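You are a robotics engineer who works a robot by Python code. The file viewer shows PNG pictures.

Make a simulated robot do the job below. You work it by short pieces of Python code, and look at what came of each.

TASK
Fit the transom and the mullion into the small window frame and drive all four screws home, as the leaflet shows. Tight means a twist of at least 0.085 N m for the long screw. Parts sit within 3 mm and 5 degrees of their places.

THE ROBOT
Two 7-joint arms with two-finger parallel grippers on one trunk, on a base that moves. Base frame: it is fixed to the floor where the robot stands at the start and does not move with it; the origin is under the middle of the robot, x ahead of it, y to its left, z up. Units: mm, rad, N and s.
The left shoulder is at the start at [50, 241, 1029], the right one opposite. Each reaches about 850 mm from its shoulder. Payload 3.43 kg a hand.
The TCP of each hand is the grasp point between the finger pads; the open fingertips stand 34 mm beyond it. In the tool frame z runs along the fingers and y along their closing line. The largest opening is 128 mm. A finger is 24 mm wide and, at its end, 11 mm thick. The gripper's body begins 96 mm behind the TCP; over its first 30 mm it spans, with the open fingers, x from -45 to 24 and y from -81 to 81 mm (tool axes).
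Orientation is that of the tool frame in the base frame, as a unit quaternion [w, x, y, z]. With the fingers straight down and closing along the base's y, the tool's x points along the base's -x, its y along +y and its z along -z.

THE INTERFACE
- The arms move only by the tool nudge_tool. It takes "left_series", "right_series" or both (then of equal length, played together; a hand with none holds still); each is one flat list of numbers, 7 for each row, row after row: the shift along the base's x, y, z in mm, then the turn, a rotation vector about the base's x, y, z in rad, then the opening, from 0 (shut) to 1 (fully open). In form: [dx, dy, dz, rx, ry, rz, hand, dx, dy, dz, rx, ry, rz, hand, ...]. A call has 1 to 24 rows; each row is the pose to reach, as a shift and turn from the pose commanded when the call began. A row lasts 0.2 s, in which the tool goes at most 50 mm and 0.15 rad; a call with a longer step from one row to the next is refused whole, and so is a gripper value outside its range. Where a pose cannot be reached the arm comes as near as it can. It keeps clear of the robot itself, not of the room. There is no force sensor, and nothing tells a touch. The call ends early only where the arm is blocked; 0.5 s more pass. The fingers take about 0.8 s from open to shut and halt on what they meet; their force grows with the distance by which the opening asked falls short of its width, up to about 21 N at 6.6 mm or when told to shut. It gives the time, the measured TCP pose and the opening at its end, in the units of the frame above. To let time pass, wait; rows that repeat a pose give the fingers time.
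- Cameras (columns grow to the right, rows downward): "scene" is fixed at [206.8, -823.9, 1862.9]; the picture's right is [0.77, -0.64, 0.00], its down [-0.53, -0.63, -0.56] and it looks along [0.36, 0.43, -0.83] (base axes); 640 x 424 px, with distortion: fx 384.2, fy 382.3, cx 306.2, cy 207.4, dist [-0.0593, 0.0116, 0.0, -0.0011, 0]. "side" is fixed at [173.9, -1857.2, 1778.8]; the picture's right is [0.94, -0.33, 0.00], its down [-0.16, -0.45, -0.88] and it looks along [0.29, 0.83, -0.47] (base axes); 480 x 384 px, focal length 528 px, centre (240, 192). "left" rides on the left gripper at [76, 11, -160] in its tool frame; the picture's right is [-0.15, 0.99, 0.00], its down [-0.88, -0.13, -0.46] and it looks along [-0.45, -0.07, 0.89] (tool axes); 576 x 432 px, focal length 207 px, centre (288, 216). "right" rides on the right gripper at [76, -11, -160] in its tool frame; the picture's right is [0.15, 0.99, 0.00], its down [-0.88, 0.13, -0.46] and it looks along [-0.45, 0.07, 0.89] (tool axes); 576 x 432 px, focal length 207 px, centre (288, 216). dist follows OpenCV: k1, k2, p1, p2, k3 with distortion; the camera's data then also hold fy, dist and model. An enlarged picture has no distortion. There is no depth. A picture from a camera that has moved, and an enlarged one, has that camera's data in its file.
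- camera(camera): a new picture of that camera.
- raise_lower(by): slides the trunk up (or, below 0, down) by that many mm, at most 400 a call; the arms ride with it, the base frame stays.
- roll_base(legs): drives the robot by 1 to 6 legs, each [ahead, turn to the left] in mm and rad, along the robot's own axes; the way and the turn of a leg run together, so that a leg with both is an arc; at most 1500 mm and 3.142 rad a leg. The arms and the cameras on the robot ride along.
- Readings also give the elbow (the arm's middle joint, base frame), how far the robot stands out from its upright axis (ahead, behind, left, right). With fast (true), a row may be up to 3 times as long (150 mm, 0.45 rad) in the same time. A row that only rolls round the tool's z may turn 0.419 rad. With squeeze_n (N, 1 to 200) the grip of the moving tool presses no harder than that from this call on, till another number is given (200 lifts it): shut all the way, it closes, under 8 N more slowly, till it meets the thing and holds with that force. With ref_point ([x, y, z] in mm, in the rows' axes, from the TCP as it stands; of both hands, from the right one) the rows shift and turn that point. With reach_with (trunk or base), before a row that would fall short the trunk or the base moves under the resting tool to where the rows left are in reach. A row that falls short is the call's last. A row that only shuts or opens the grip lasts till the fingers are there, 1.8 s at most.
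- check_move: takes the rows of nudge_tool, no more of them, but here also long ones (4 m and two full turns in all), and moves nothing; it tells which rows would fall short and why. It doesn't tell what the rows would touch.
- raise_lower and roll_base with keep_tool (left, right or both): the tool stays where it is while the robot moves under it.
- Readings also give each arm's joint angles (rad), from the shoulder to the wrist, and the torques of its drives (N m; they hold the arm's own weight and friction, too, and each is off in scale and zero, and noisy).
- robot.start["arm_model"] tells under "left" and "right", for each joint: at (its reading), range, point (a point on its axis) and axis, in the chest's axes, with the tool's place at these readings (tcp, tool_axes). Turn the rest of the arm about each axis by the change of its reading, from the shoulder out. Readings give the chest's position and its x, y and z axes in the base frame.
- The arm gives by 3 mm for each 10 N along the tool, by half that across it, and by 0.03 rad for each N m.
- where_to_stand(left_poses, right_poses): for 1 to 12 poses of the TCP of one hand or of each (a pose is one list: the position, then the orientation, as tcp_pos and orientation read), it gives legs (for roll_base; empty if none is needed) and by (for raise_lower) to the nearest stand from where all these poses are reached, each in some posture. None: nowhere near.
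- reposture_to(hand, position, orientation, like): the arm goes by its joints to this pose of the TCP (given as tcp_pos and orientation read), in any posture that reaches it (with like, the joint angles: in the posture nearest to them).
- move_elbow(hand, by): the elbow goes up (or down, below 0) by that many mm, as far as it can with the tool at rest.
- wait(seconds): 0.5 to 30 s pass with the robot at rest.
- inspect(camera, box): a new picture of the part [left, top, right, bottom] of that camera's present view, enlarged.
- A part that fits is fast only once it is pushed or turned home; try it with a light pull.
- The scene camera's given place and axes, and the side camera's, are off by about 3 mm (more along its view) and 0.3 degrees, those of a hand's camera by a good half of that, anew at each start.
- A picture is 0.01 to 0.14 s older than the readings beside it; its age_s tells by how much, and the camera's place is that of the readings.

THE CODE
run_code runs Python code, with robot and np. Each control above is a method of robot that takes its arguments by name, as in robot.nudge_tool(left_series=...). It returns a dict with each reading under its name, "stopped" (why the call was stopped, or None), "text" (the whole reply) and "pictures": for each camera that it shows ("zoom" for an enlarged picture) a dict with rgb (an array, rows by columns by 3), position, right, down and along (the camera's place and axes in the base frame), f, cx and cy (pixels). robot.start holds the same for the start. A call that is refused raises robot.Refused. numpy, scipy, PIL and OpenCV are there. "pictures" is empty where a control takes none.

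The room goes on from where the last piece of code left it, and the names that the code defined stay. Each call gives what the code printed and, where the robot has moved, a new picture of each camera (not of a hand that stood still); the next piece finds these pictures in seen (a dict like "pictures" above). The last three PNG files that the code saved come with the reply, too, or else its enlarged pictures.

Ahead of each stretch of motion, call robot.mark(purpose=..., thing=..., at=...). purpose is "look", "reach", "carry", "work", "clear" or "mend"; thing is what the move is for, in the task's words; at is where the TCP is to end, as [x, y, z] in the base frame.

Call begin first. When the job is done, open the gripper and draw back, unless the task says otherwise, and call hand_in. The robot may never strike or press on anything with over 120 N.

Request:
begin()

```text
The code runs in /workdir/runs/start0.
t: 0.0
left_tcp_pos: [353.3, 115.1, 1172.7]
left_orientation: [0.0, 0.0, 1.0, -0.001]
left_finger_gap: 127.9
left_joint angles: [2.532, 0.403, -1.674, 1.34, 2.414, -2.011, 1.087]
left_joint torques: [9.86, -0.12, 3.81, -3.93, 0.21, -0.04, 0.12]
left_elbow: [220.1, 344.3, 1267.0]
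right_tcp_pos: [268.1, -144.5, 1143.6]
right_orientation: [0.0, 0.0, 1.0, 0.0]
right_finger_gap: 128.0
right_joint angles: [-0.286, 2.56, 1.216, 1.74, -0.482, 1.829, -2.033]
right_joint torques: [6.19, 1.25, 2.86, -5.24, 0.06, -0.1, -0.04]
right_elbow: [132.6, -397.3, 1285.8]
trunk travel left (down, up): [-200.0, 201.0]
robot x, y, heading: [-0.1, -0.6, -0.001]
stands out: [400.0, 280.0, 410.0, 464.0]
chest position: [0.6, -0.5, 1029.1]
chest axes: [[1.0, 0.0, 0.0], [0.0, 1.0, 0.0], [0.0, 0.0, 1.0]]
at 0 s; pictures: scene, right, left, side
```

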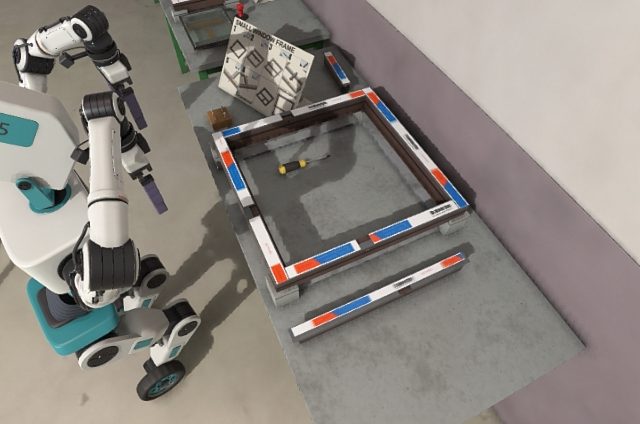

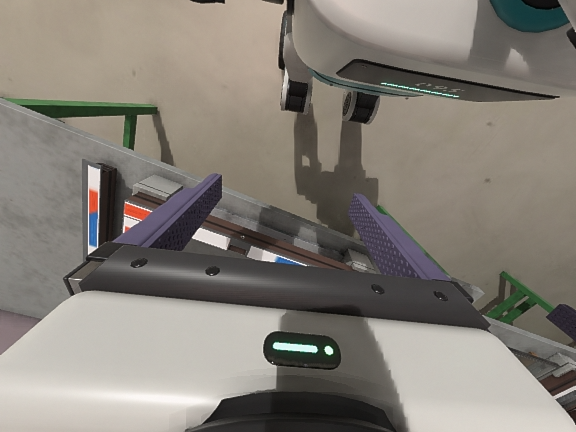

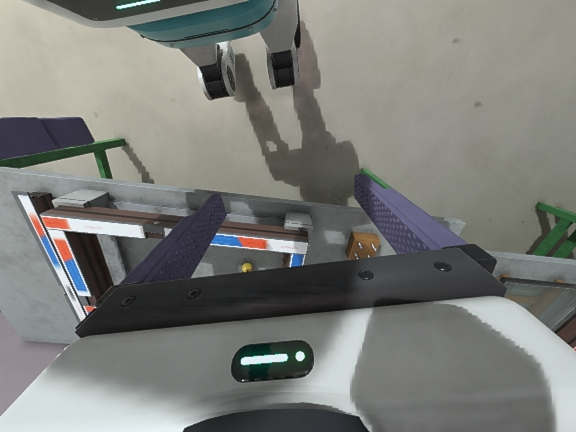

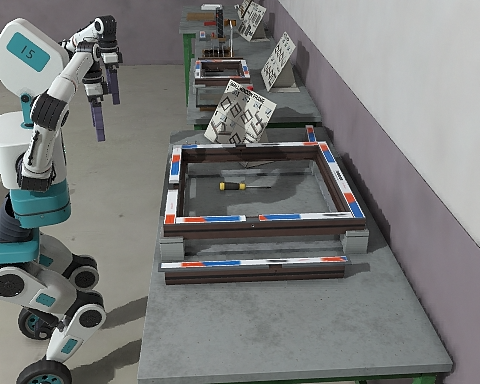

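```python
from PIL import Image
import cv2
print(robot.start.keys())
print(robot.start['arm_model'])
def save(p,name):
    Image.fromarray(np.asarray(p['rgb']).astype(np.uint8)).save(name)
r=robot.inspect(camera='scene',box=[210,10,320,120]); save(r['pictures']['zoom'],'a.png'); print({k:v for k,v in r['pictures']['zoom'].items() if k!='rgb'}, r['pictures']['zoom']['rgb'].shape)
r=robot.inspect(camera='side',box=[200,72,280,152]); save(r['pictures']['zoom'],'b.png')
print(r['text'])
```

```text
dict_keys(['stopped', 'text', 't', 'left_tcp_pos', 'left_orientation', 'left_finger_gap', 'left_joint angles', 'left_joint torques', 'left_elbow', 'right_tcp_pos', 'right_orientation', 'right_finger_gap', 'right_joint angles', 'right_joint torques', 'right_elbow', 'trunk travel left (down, up)', 'robot x, y, heading', 'stands out', 'chest position', 'chest axes', 'pictures', 'arm_model'])
{'left': {'at': [2.53177, 0.4023, -1.67429, 1.34024, 2.41362, -2.0101, 1.08804], 'range': [[-1.15192, 2.96706], [-0.40143, 2.56563], [-2.56563, 2.56563], [0.03491, 2.51327], [-2.86234, 2.86234], [-2.00713, 2.00713], [-3.00197, 3.00197]], 'point': [[50.0, 176.8, 0.0], [50.0, 241.2, 0.0], [99.0, 277.6, 70.2], [219.5, 344.2, 239.0], [268.7, 279.1, 293.4], [354.4, 115.6, 380.2], [354.3, 115.5, 325.2]], 'axis': [[0.0, -1.0, 0.0], [-0.8198, 0.0, 0.5727], [-0.5269, -0.3916, -0.7543], [0.7922, 0.0951, -0.6028], [-0.42, 0.8016, -0.4256], [-0.886, -0.4637, 0.0009], [0.0007, 0.0007, 1.0]], 'slides': [False, False, False, False, False, False, False], 'tcp': [354.2, 115.4, 144.2], 'tool_axes': [[-1.0, 0.0006, 0.0007], [0.0006, 1.0, -0.0007], [-0.0007, -0.0007, -1.0]]}, 'right': {'at': [-0.28641, 2.55987, 1.21667, 1.73957, -0.48119, 1.82963, -2.03366], 'range': [[-1.15192, 2.96706], [-0.40143, 2.56563], [-2.56563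, 2.56563], [0.03491, 2.51327], [-2.86234, 2.86234], [-2.00713, 2.00713], [-3.00197, 3.00197]], 'point': [[50.0, -176.7, 0.0], [50.0, -241.1, 0.0], [71.9, -292.2, 74.5], [132.7, -395.8, 256.4], [180.4, -321.0, 298.1], [268.5, -144.5, 350.4], [268.5, -144.5, 295.4]], 'axis': [[0.0, -1.0, 0.0], [-0.9593, 0.0, 0.2825], [0.236, -0.5494, 0.8015], [-0.846, 0.2897, 0.4477], [0.4318, 0.8649, 0.2562], [-0.8948, 0.4466, 0.0004], [-0.0002, 0.0004, -1.0]], 'slides': [False, False, False, False, False, False, False], 'tcp': [268.5, -144.4, 114.4], 'tool_axes': [[-1.0, 0.0001, 0.0002], [0.0001, 1.0, 0.0004], [-0.0002, 0.0004, -1.0]]}}
{'position': array([ 206.8, -823.9, 1862.9]), 'right': array([ 0.7673, -0.6413,  0.    ]), 'down': array([-0.5298, -0.6338, -0.5635]), 'along': array([ 0.3614,  0.4324, -0.8261]), 'f': 1423.9, 'cx': 475.1, 'cy': 748.9, 'age_s': 0.025} (422, 640, 3)
4.80 times; it has an f, cx and cy of its own
at 0 s; pictures: a.png, b.png
```

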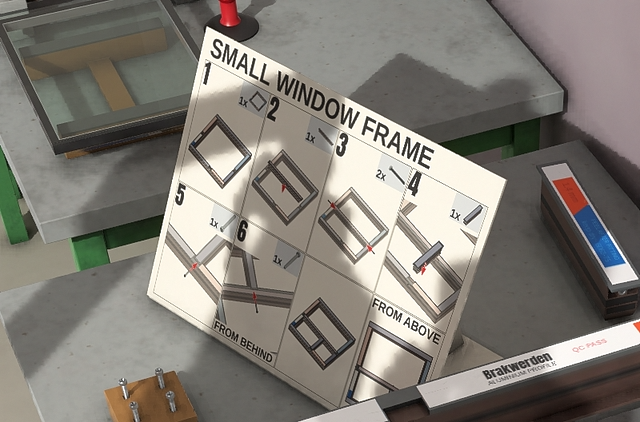

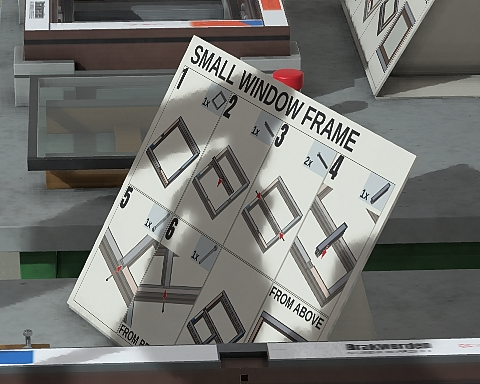

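```python
def zoom(cam,box,name=None,scale=1):
    r=robot.inspect(camera=cam,box=box); p=r['pictures']['zoom']
    if name:
        im=np.asarray(p['rgb']).astype(np.uint8)
        if scale!=1: im=cv2.resize(im,None,fx=scale,fy=scale,interpolation=cv2.INTER_CUBIC)
        Image.fromarray(im).save(name)
    return p
p1=zoom('scene',[215,25,295,78],'a.png',2)
p2=zoom('scene',[245,50,320,115],'b.png',2)
p3=zoom('scene',[212,60,292,113],'c.png',2)
print(p1['f'],p2['f'],p3['f'])
```

```text
2933.0 2430.5 2966.6
at 0 s; pictures: a.png, b.png, c.png
```

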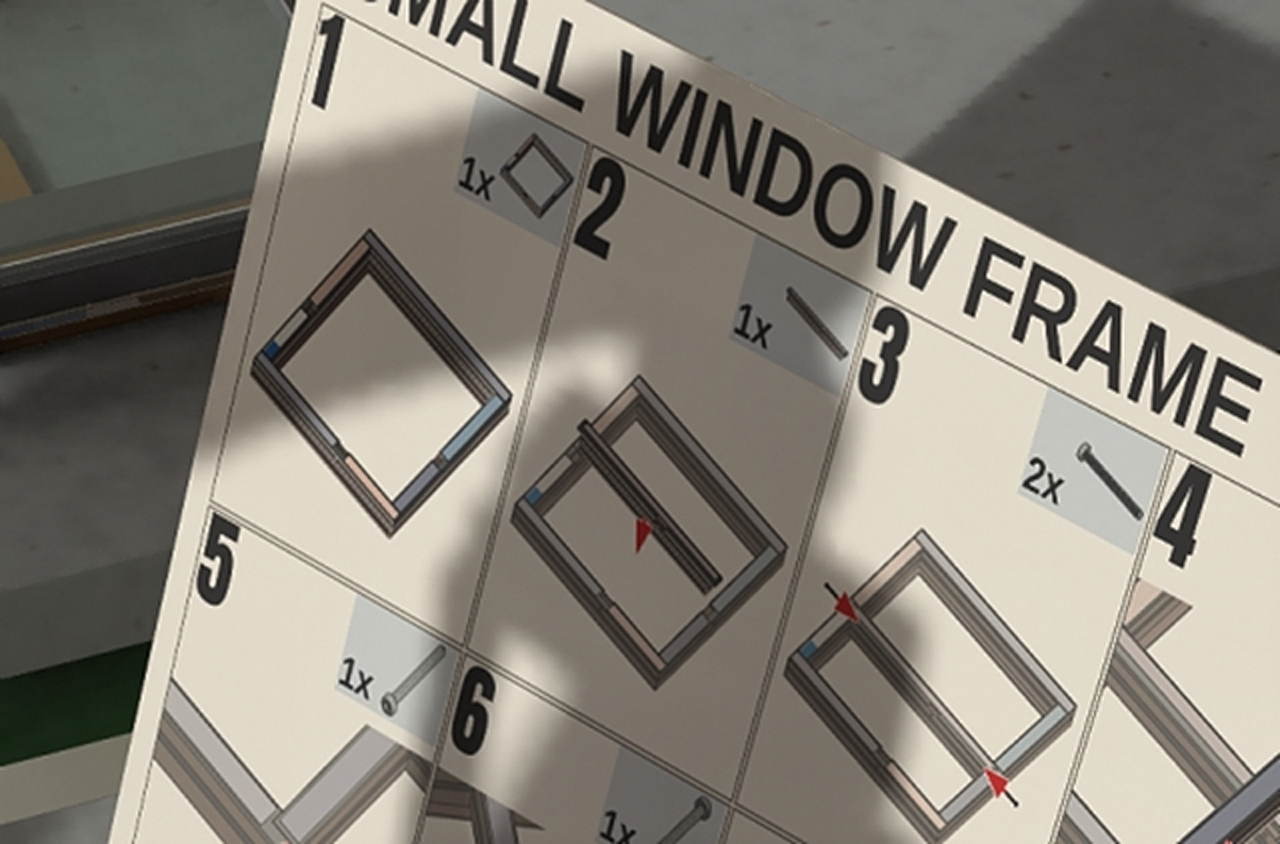

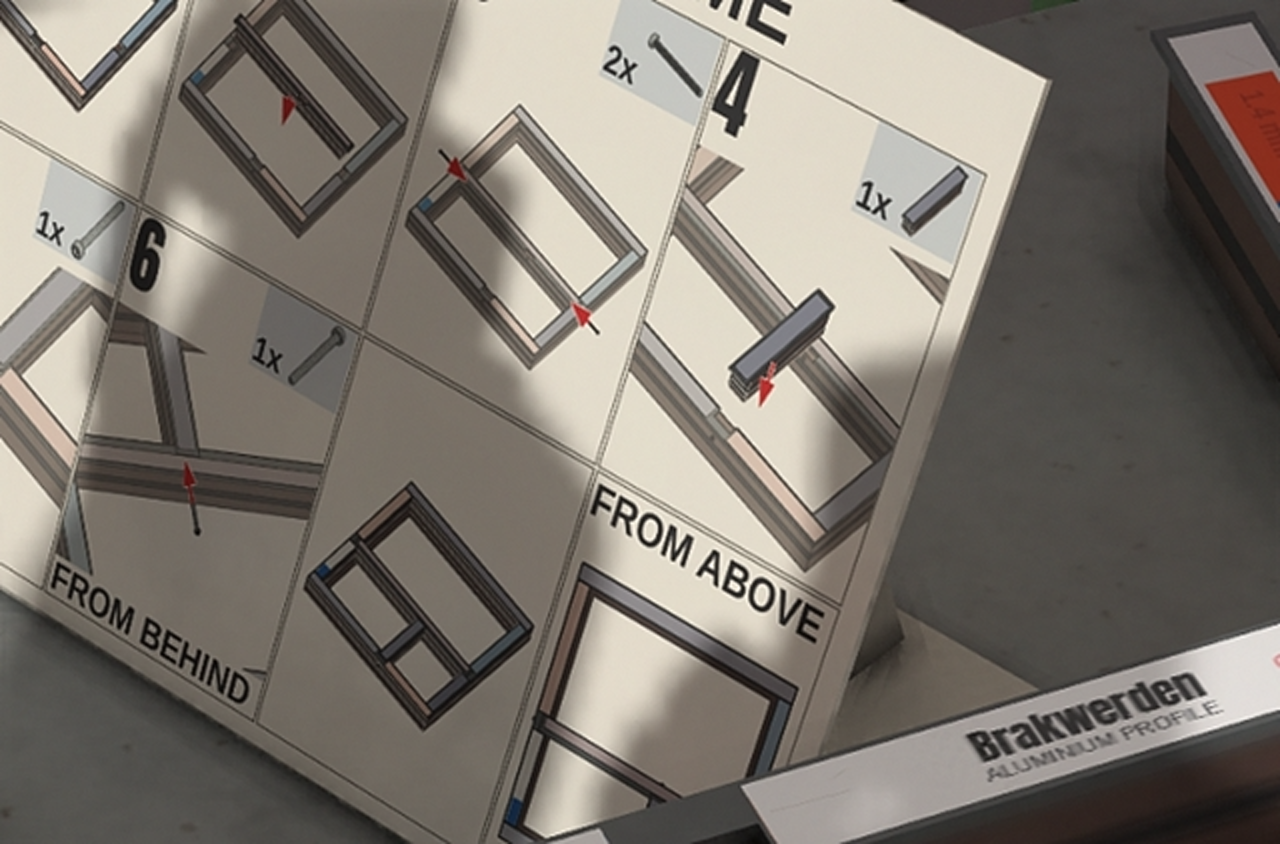

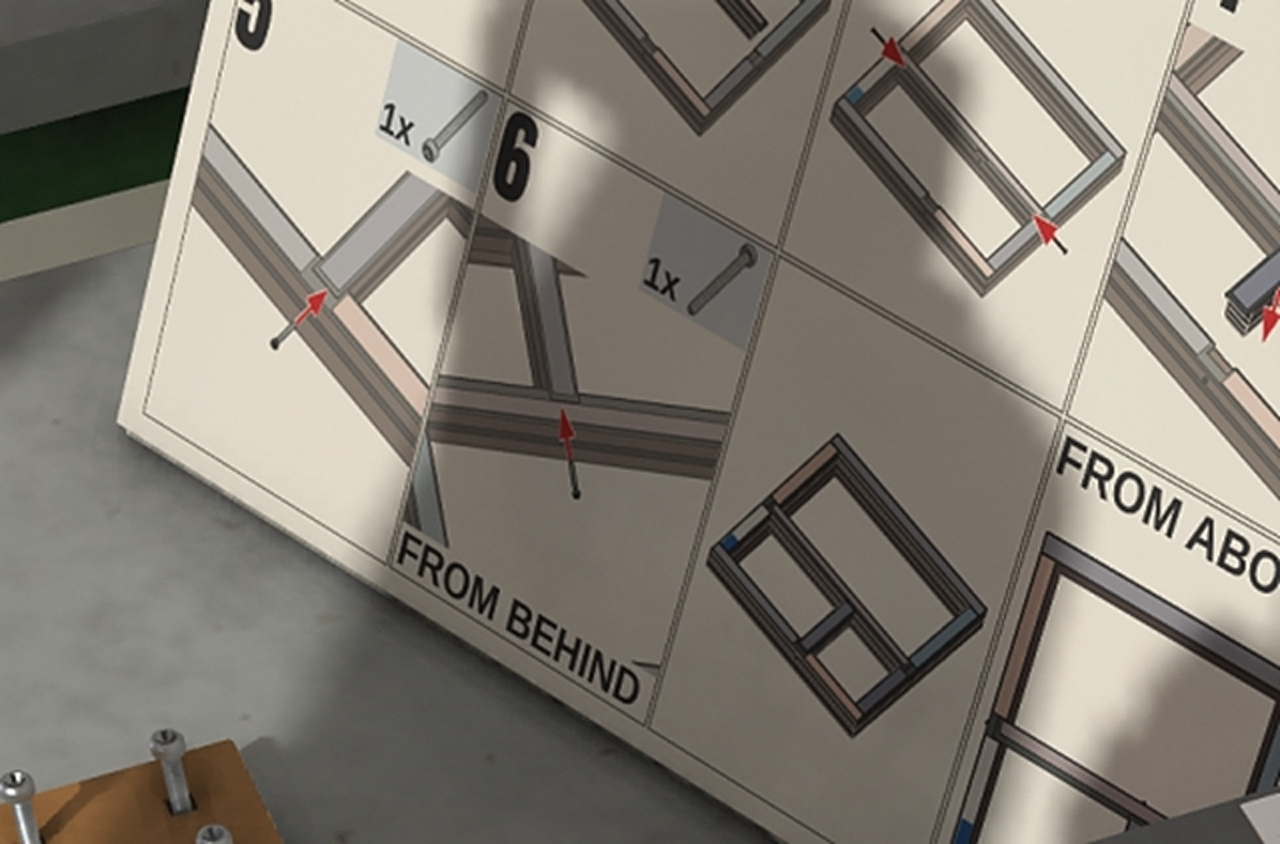

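```python
p1=zoom('scene',[190,60,500,350],'a.png',2)
p2=zoom('side',[140,110,390,310],'b.png',2)
p3=zoom('scene',[195,95,255,135],'c.png',2)
print(p1['f'],p2['f'],p3['f'])
```

```text
543.6 1012.8 3955.4
at 0 s; pictures: a.png, b.png, c.png
```

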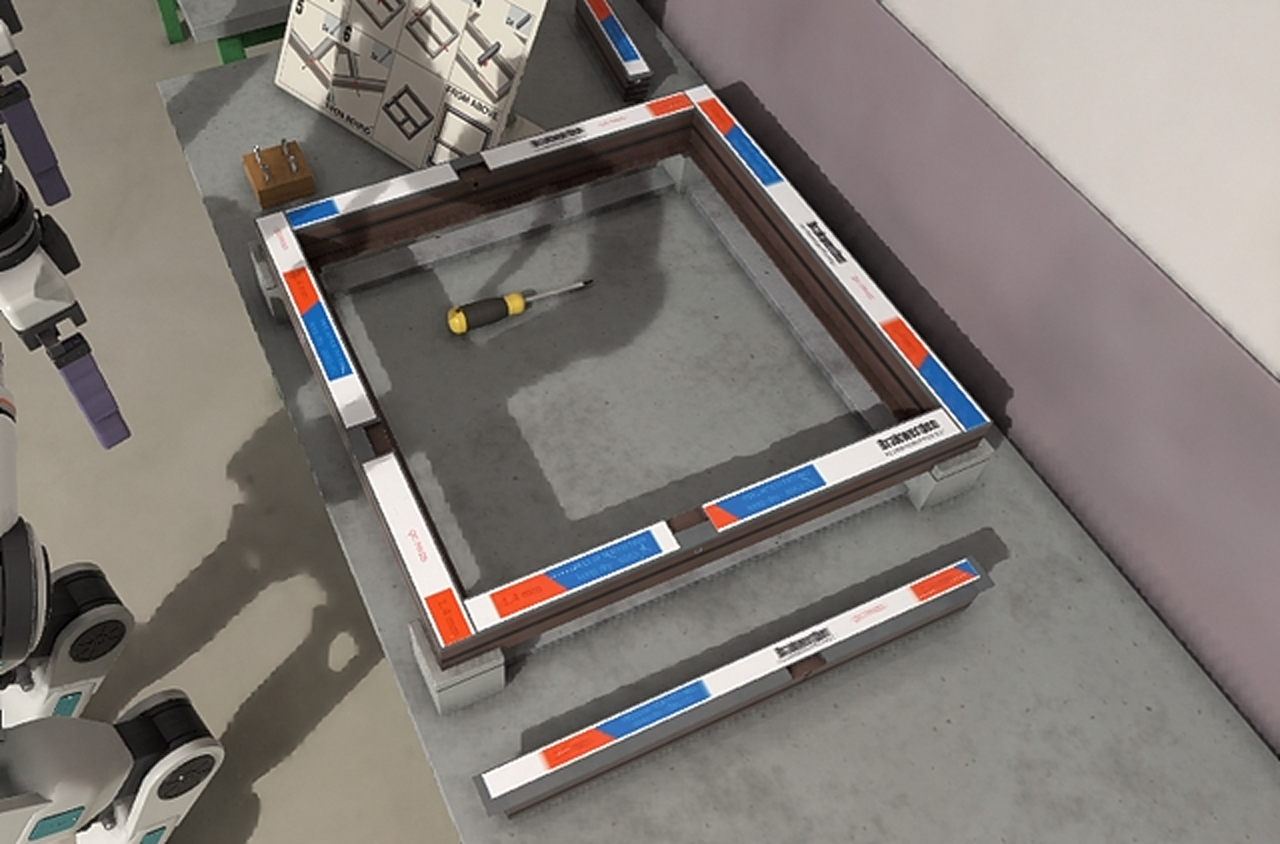

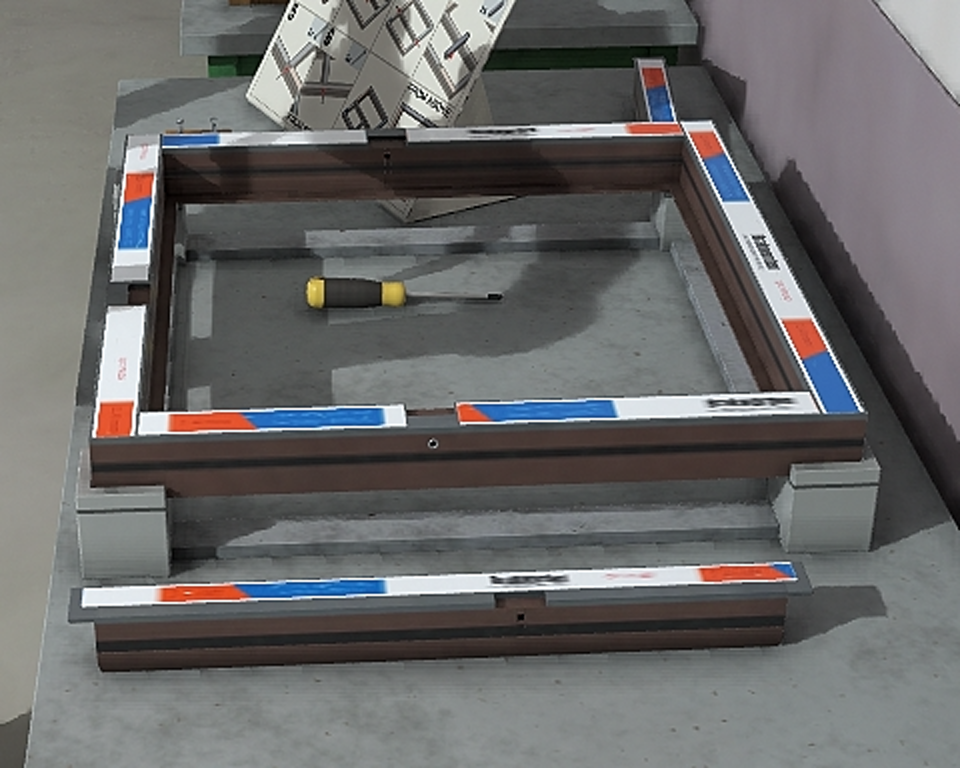

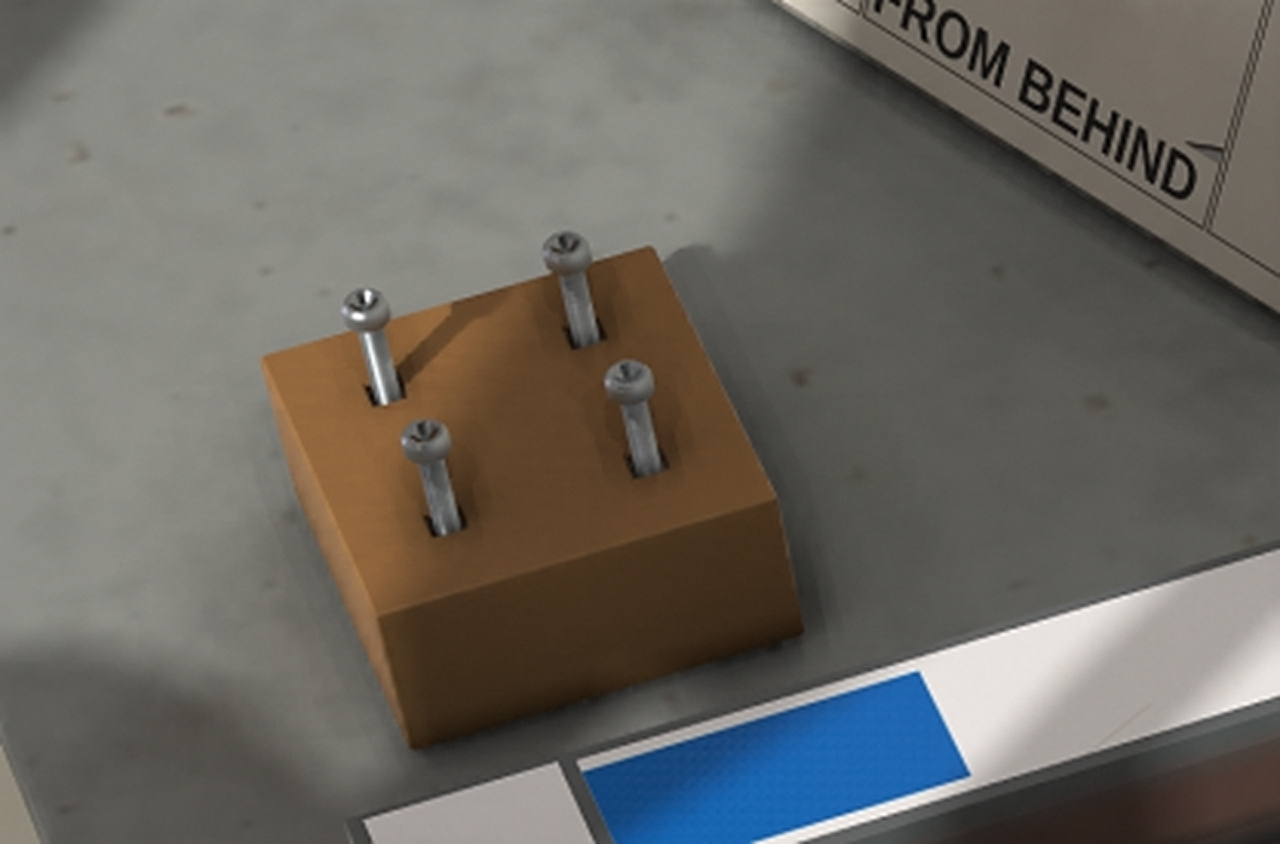

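```python
Z={}
def zz(key,cam,box,name=None,scale=2):
    p=zoom(cam,box,name,scale); p=dict(p); p['scale']=scale; Z[key]=p; return p
def ray(p,u,v):
    if isinstance(p,str): p=Z[p]
    s=p.get('scale',1)
    u=(u+0.5)/s-0.5; v=(v+0.5)/s-0.5
    if 'dist' in p and p['dist'] is not None and np.any(p['dist']):
        K=np.array([[p['f'],0,p['cx']],[0,p.get('fy',p['f']),p['cy']],[0,0,1]])
        x,y=cv2.undistortPoints(np.array([[[u,v]]],float),K,np.array(p['dist'],float)).ravel()
    else:
        x=(u-p['cx'])/p['f']; y=(v-p['cy'])/p.get('fy',p['f'])
    d=np.array(p['along'])+x*np.array(p['right'])+y*np.array(p['down'])
    return np.array(p['position'],float),d/np.linalg.norm(d)
def tri(*obs):
    A=np.zeros((3,3));b=np.zeros(3);rs=[ray(*o) for o in obs]
    for o,d in rs:
        M=np.eye(3)-np.outer(d,d);A+=M;b+=M@o
    X=np.linalg.solve(A,b)
    return X.round(1),[round(float(np.linalg.norm(np.cross(X-o,d))),1) for o,d in rs]
def onz(k,u,v,z):
    o,d=ray(k,u,v); return (o+d*(z-o[2])/d[2]).round(1)
def proj(p,X):
    if isinstance(p,str): p=Z[p]
    s=p.get('scale',1)
    d=np.asarray(X,float)-p['position']; z=d@p['along']
    u=p['cx']+p['f']*(d@p['right'])/z; v=p['cy']+p.get('fy',p['f'])*(d@p['down'])/z
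    return np.array([(u+0.5)*s-0.5,(v+0.5)*s-0.5])
zz('s1','scene',[250,235,350,300],'a.png')
zz('d1','side',[150,195,230,290],'b.png')
zz('s2','scene',[330,215,420,275],'c.png')
print({k:v for k,v in robot.start['pictures']['scene'].items() if k!='rgb'})
```

```text
{'position': array([ 206.8, -823.9, 1862.9]), 'right': array([ 0.7673, -0.6413,  0.    ]), 'down': array([-0.5298, -0.6338, -0.5635]), 'along': array([ 0.3614,  0.4324, -0.8261]), 'f': 384.2, 'cx': 306.2, 'cy': 207.4, 'fy': 382.3, 'dist': array([-0.0593,  0.0116,  0.    , -0.0011,  0.    ]), 'model': 'radial', 'age_s': 0.025}
at 0 s; pictures: a.png, b.png, c.png
```

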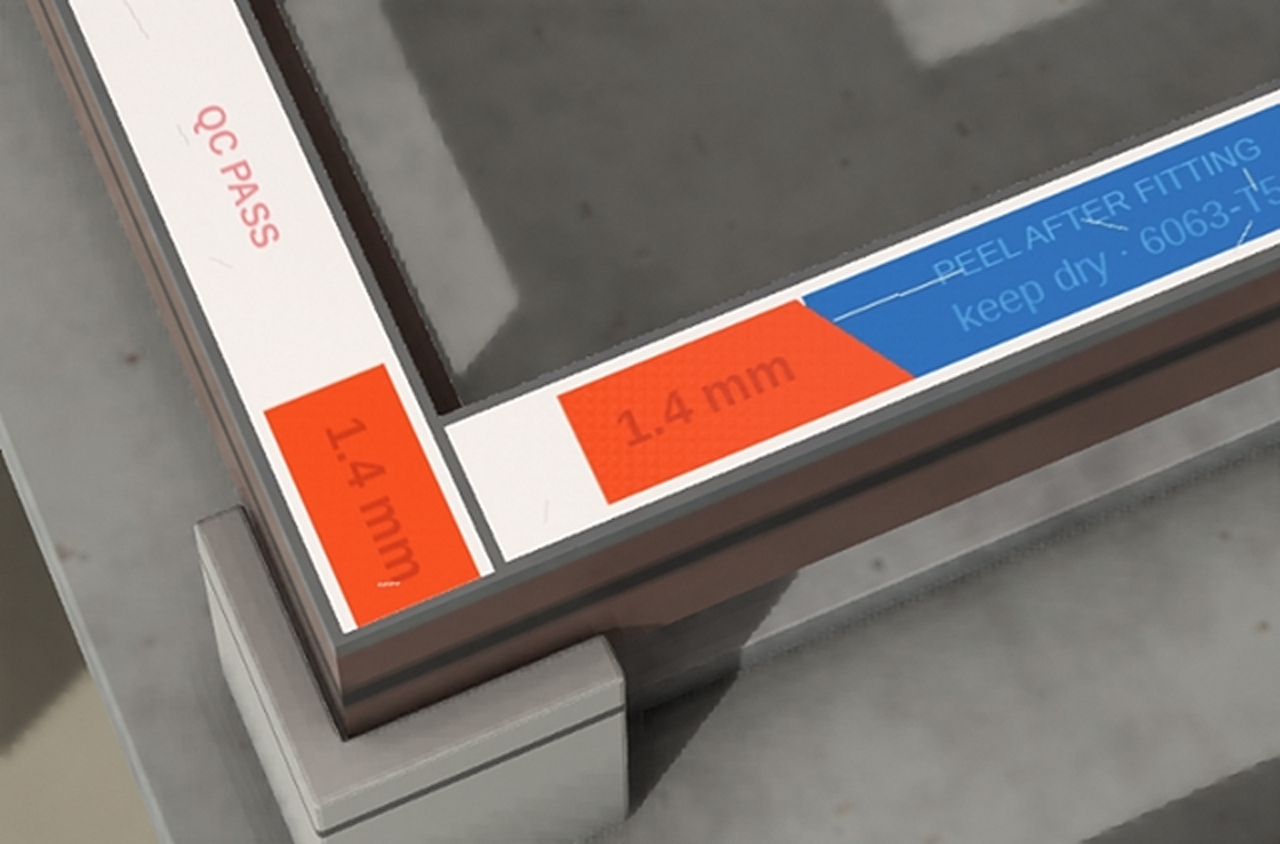

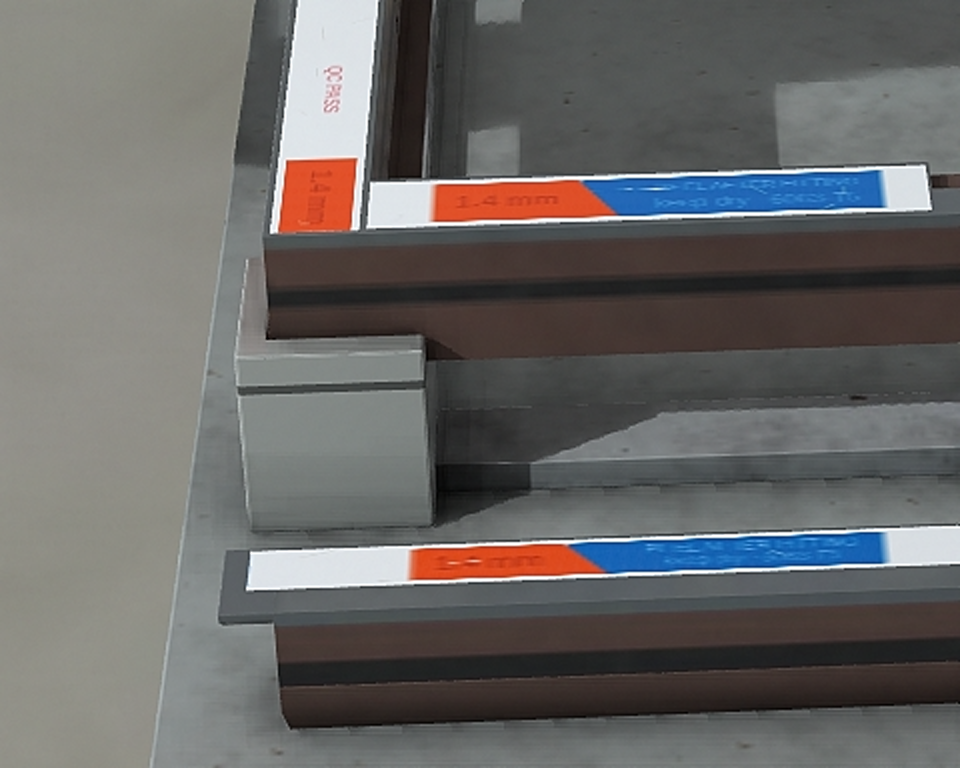

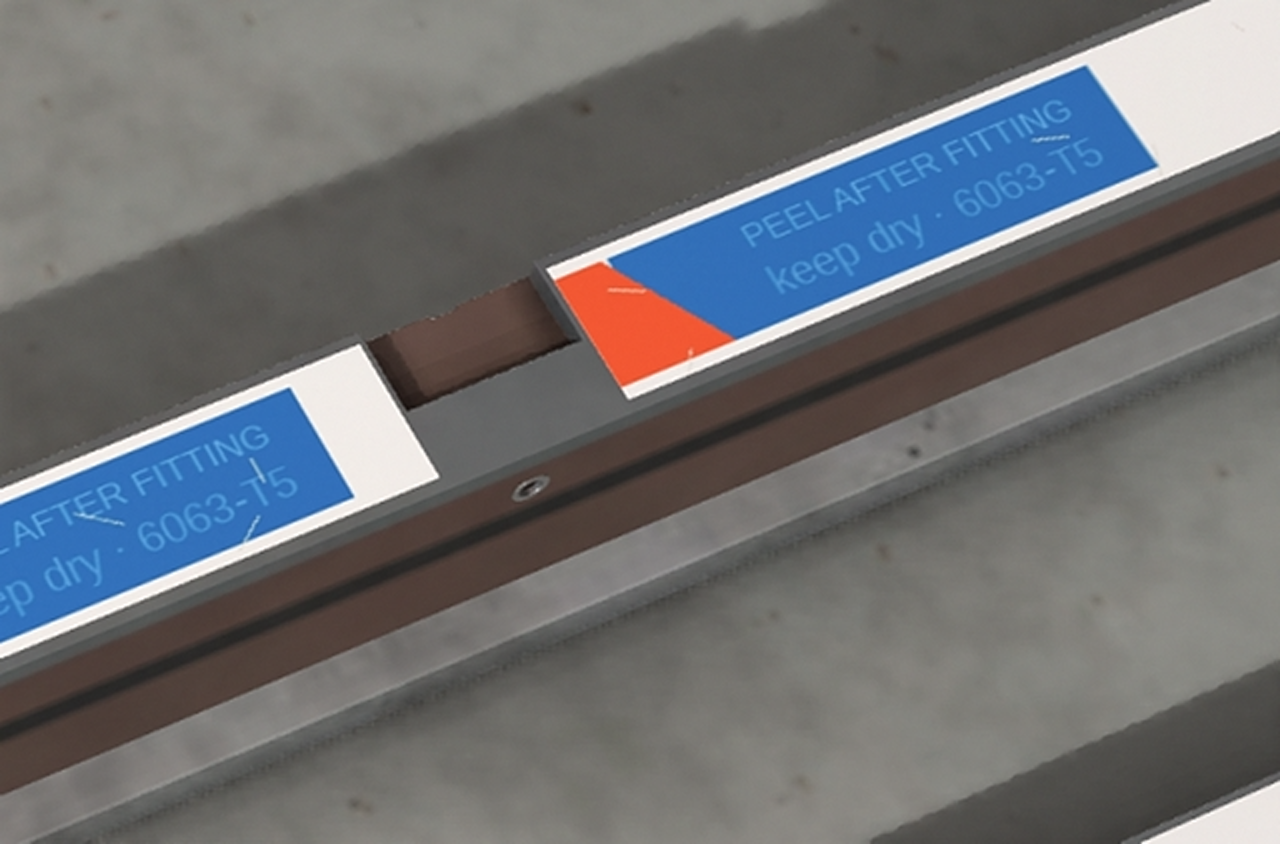

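```python
print(tri(('s1',344,632),('d1',270,233)))
print(tri(('s1',445,428),('d1',371,183)))
print(tri(('s1',506,561),('d1',367,229)))
print(tri(('s1',264,411),('d1',286,160)))
print(tri(('s2',438,476),('d1',931,210)))
print(tri(('s2',361,345),('d1',927,165)))
zz('d2','side',[215,200,295,290],'a.png')
zz('d3','side',[300,190,380,280],'b.png')
zz('s3','scene',[400,180,490,275],'c.png')
```

```text
(array([ 405.5, -468.4,  920.9]), [1.7, 1.7])
(array([ 449.8, -445.8,  921.5]), [2.0, 2.0])
(array([ 441. , -477.3,  920.6]), [1.9, 1.9])
(array([ 422.4, -418.6,  922.1]), [1.7, 1.7])
(array([ 648.8, -534.5,  919.7]), [3.0, 3.0])
(array([ 658. , -503.3,  920.2]), [3.4, 3.4])
at 0 s; pictures: a.png, b.png, c.png
```

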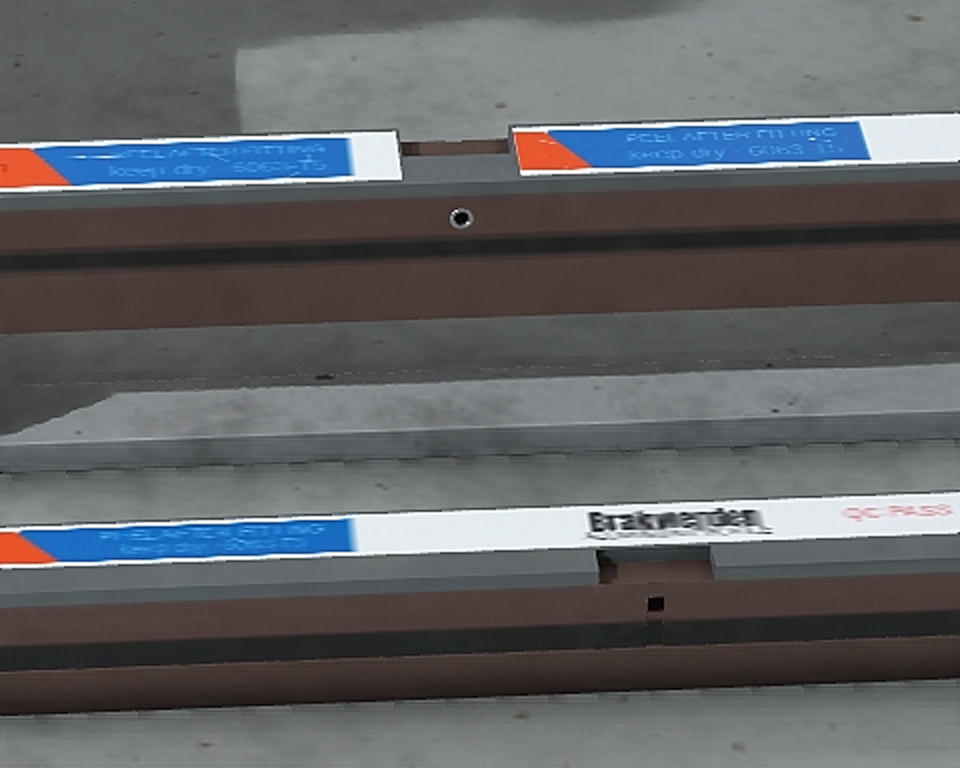

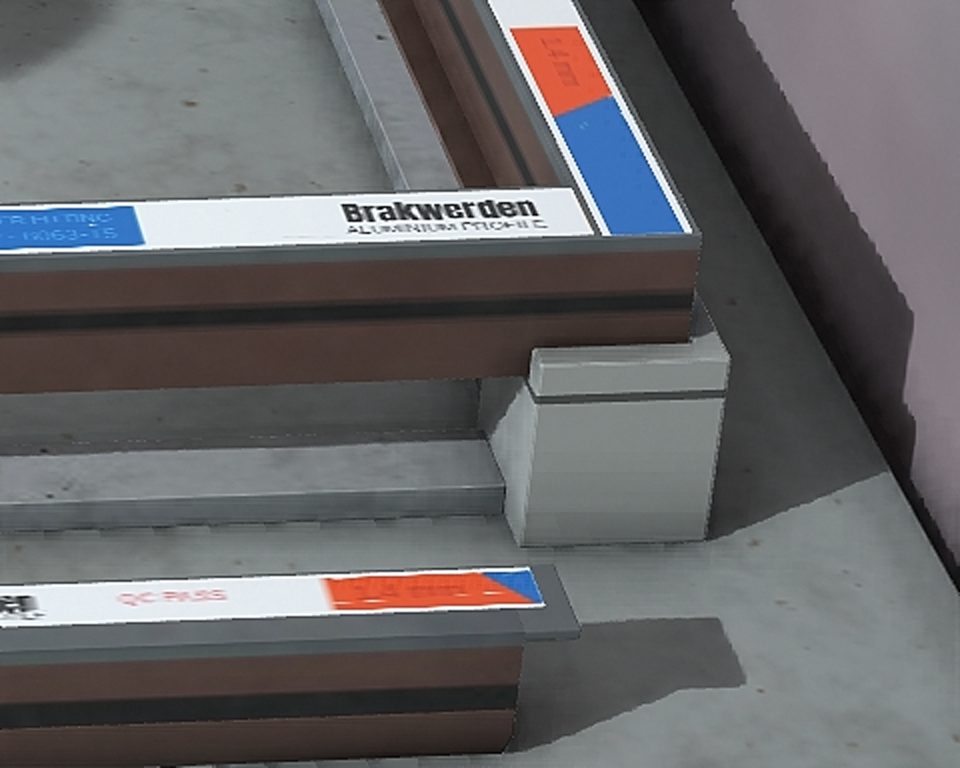

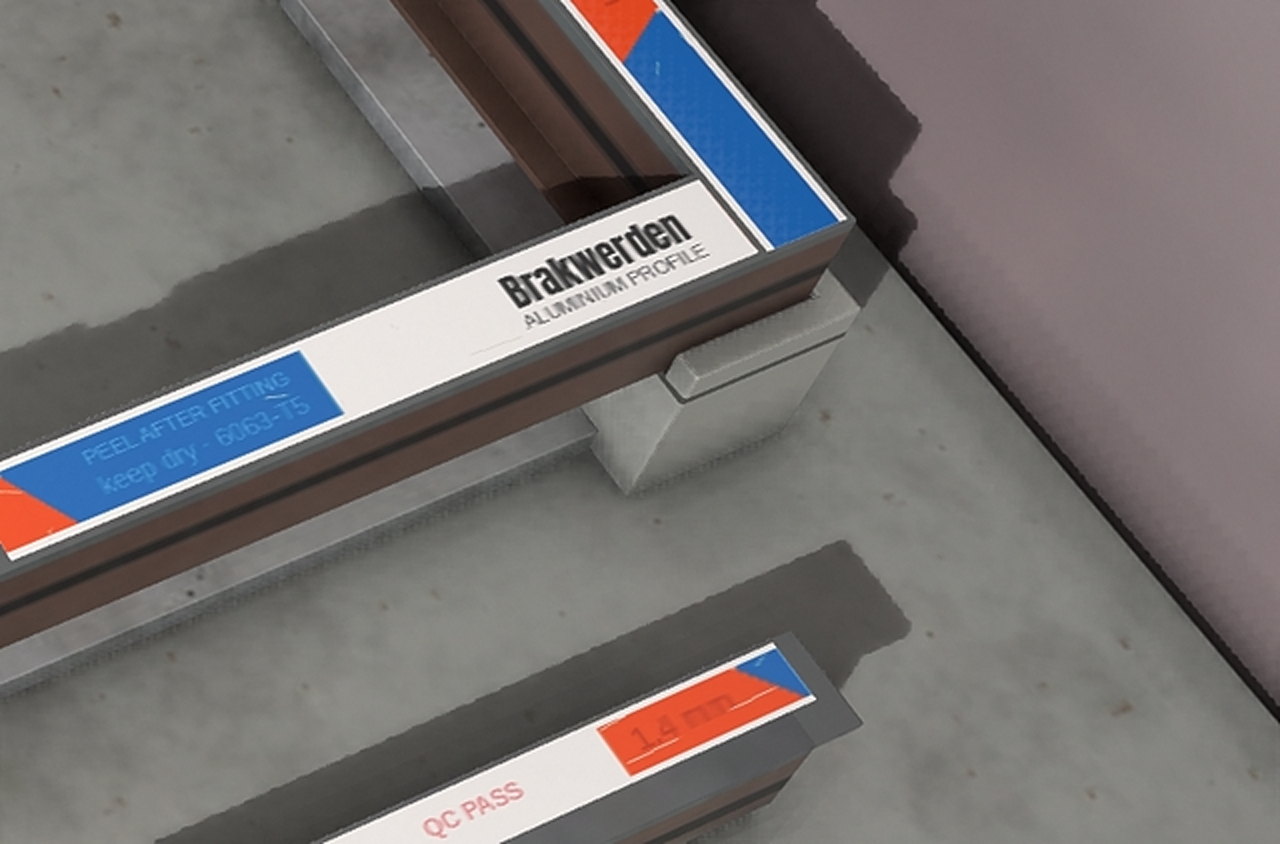

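```python
zz('s4','scene',[310,45,400,125],'a.png')
zz('d4','side',[280,115,350,175],'b.png')
zz('s5','scene',[200,100,310,175],'c.png')
```

```text
at 0 s; pictures: a.png, b.png, c.png
```

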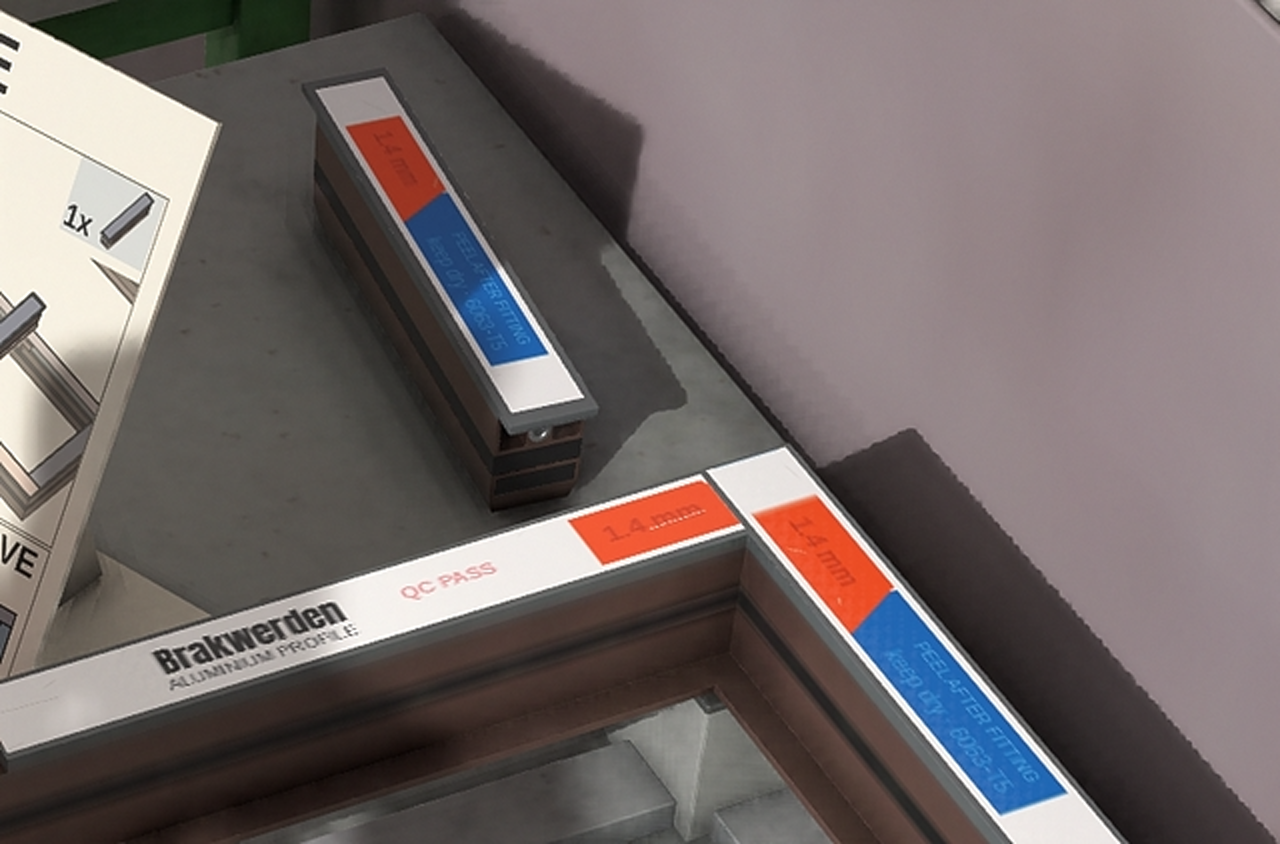

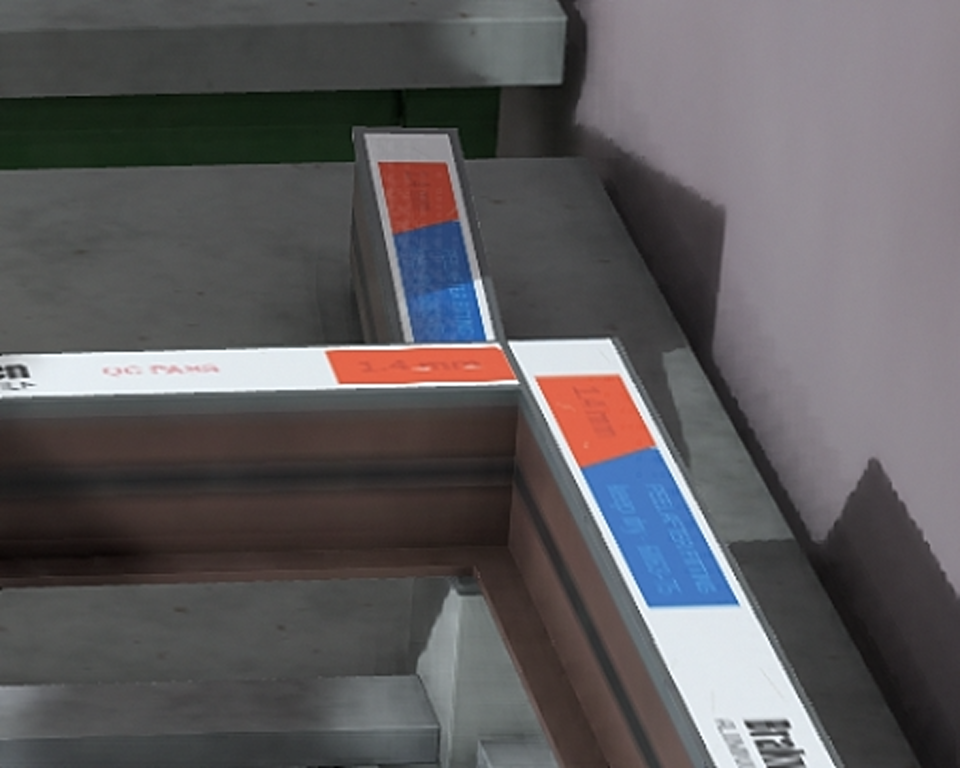

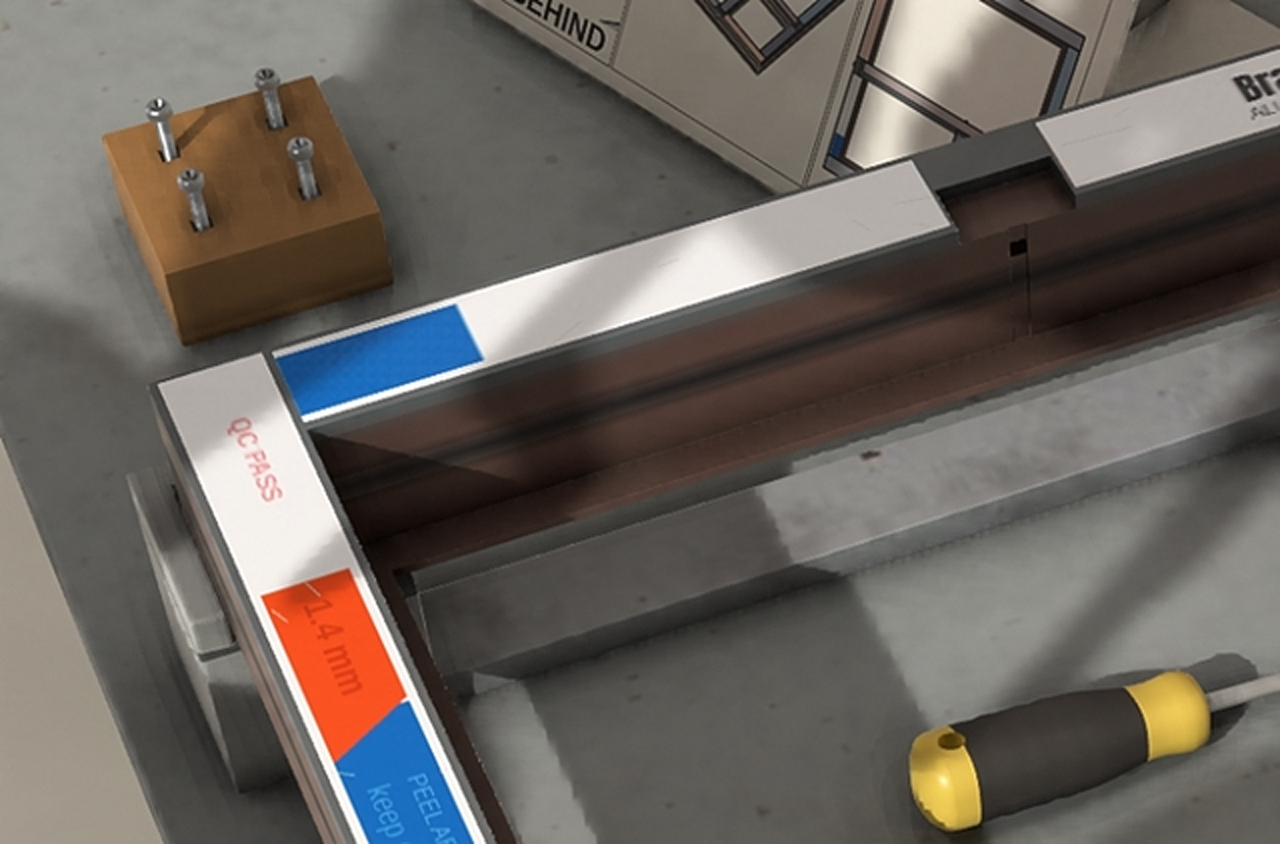

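```python
zz('d5','side',[160,130,260,210],'a.png')
zz('s6','scene',[215,170,295,240],'b.png')
zz('s7','scene',[265,140,345,190],'c.png')
```

```text
at 0 s; pictures: a.png, b.png, c.png
```

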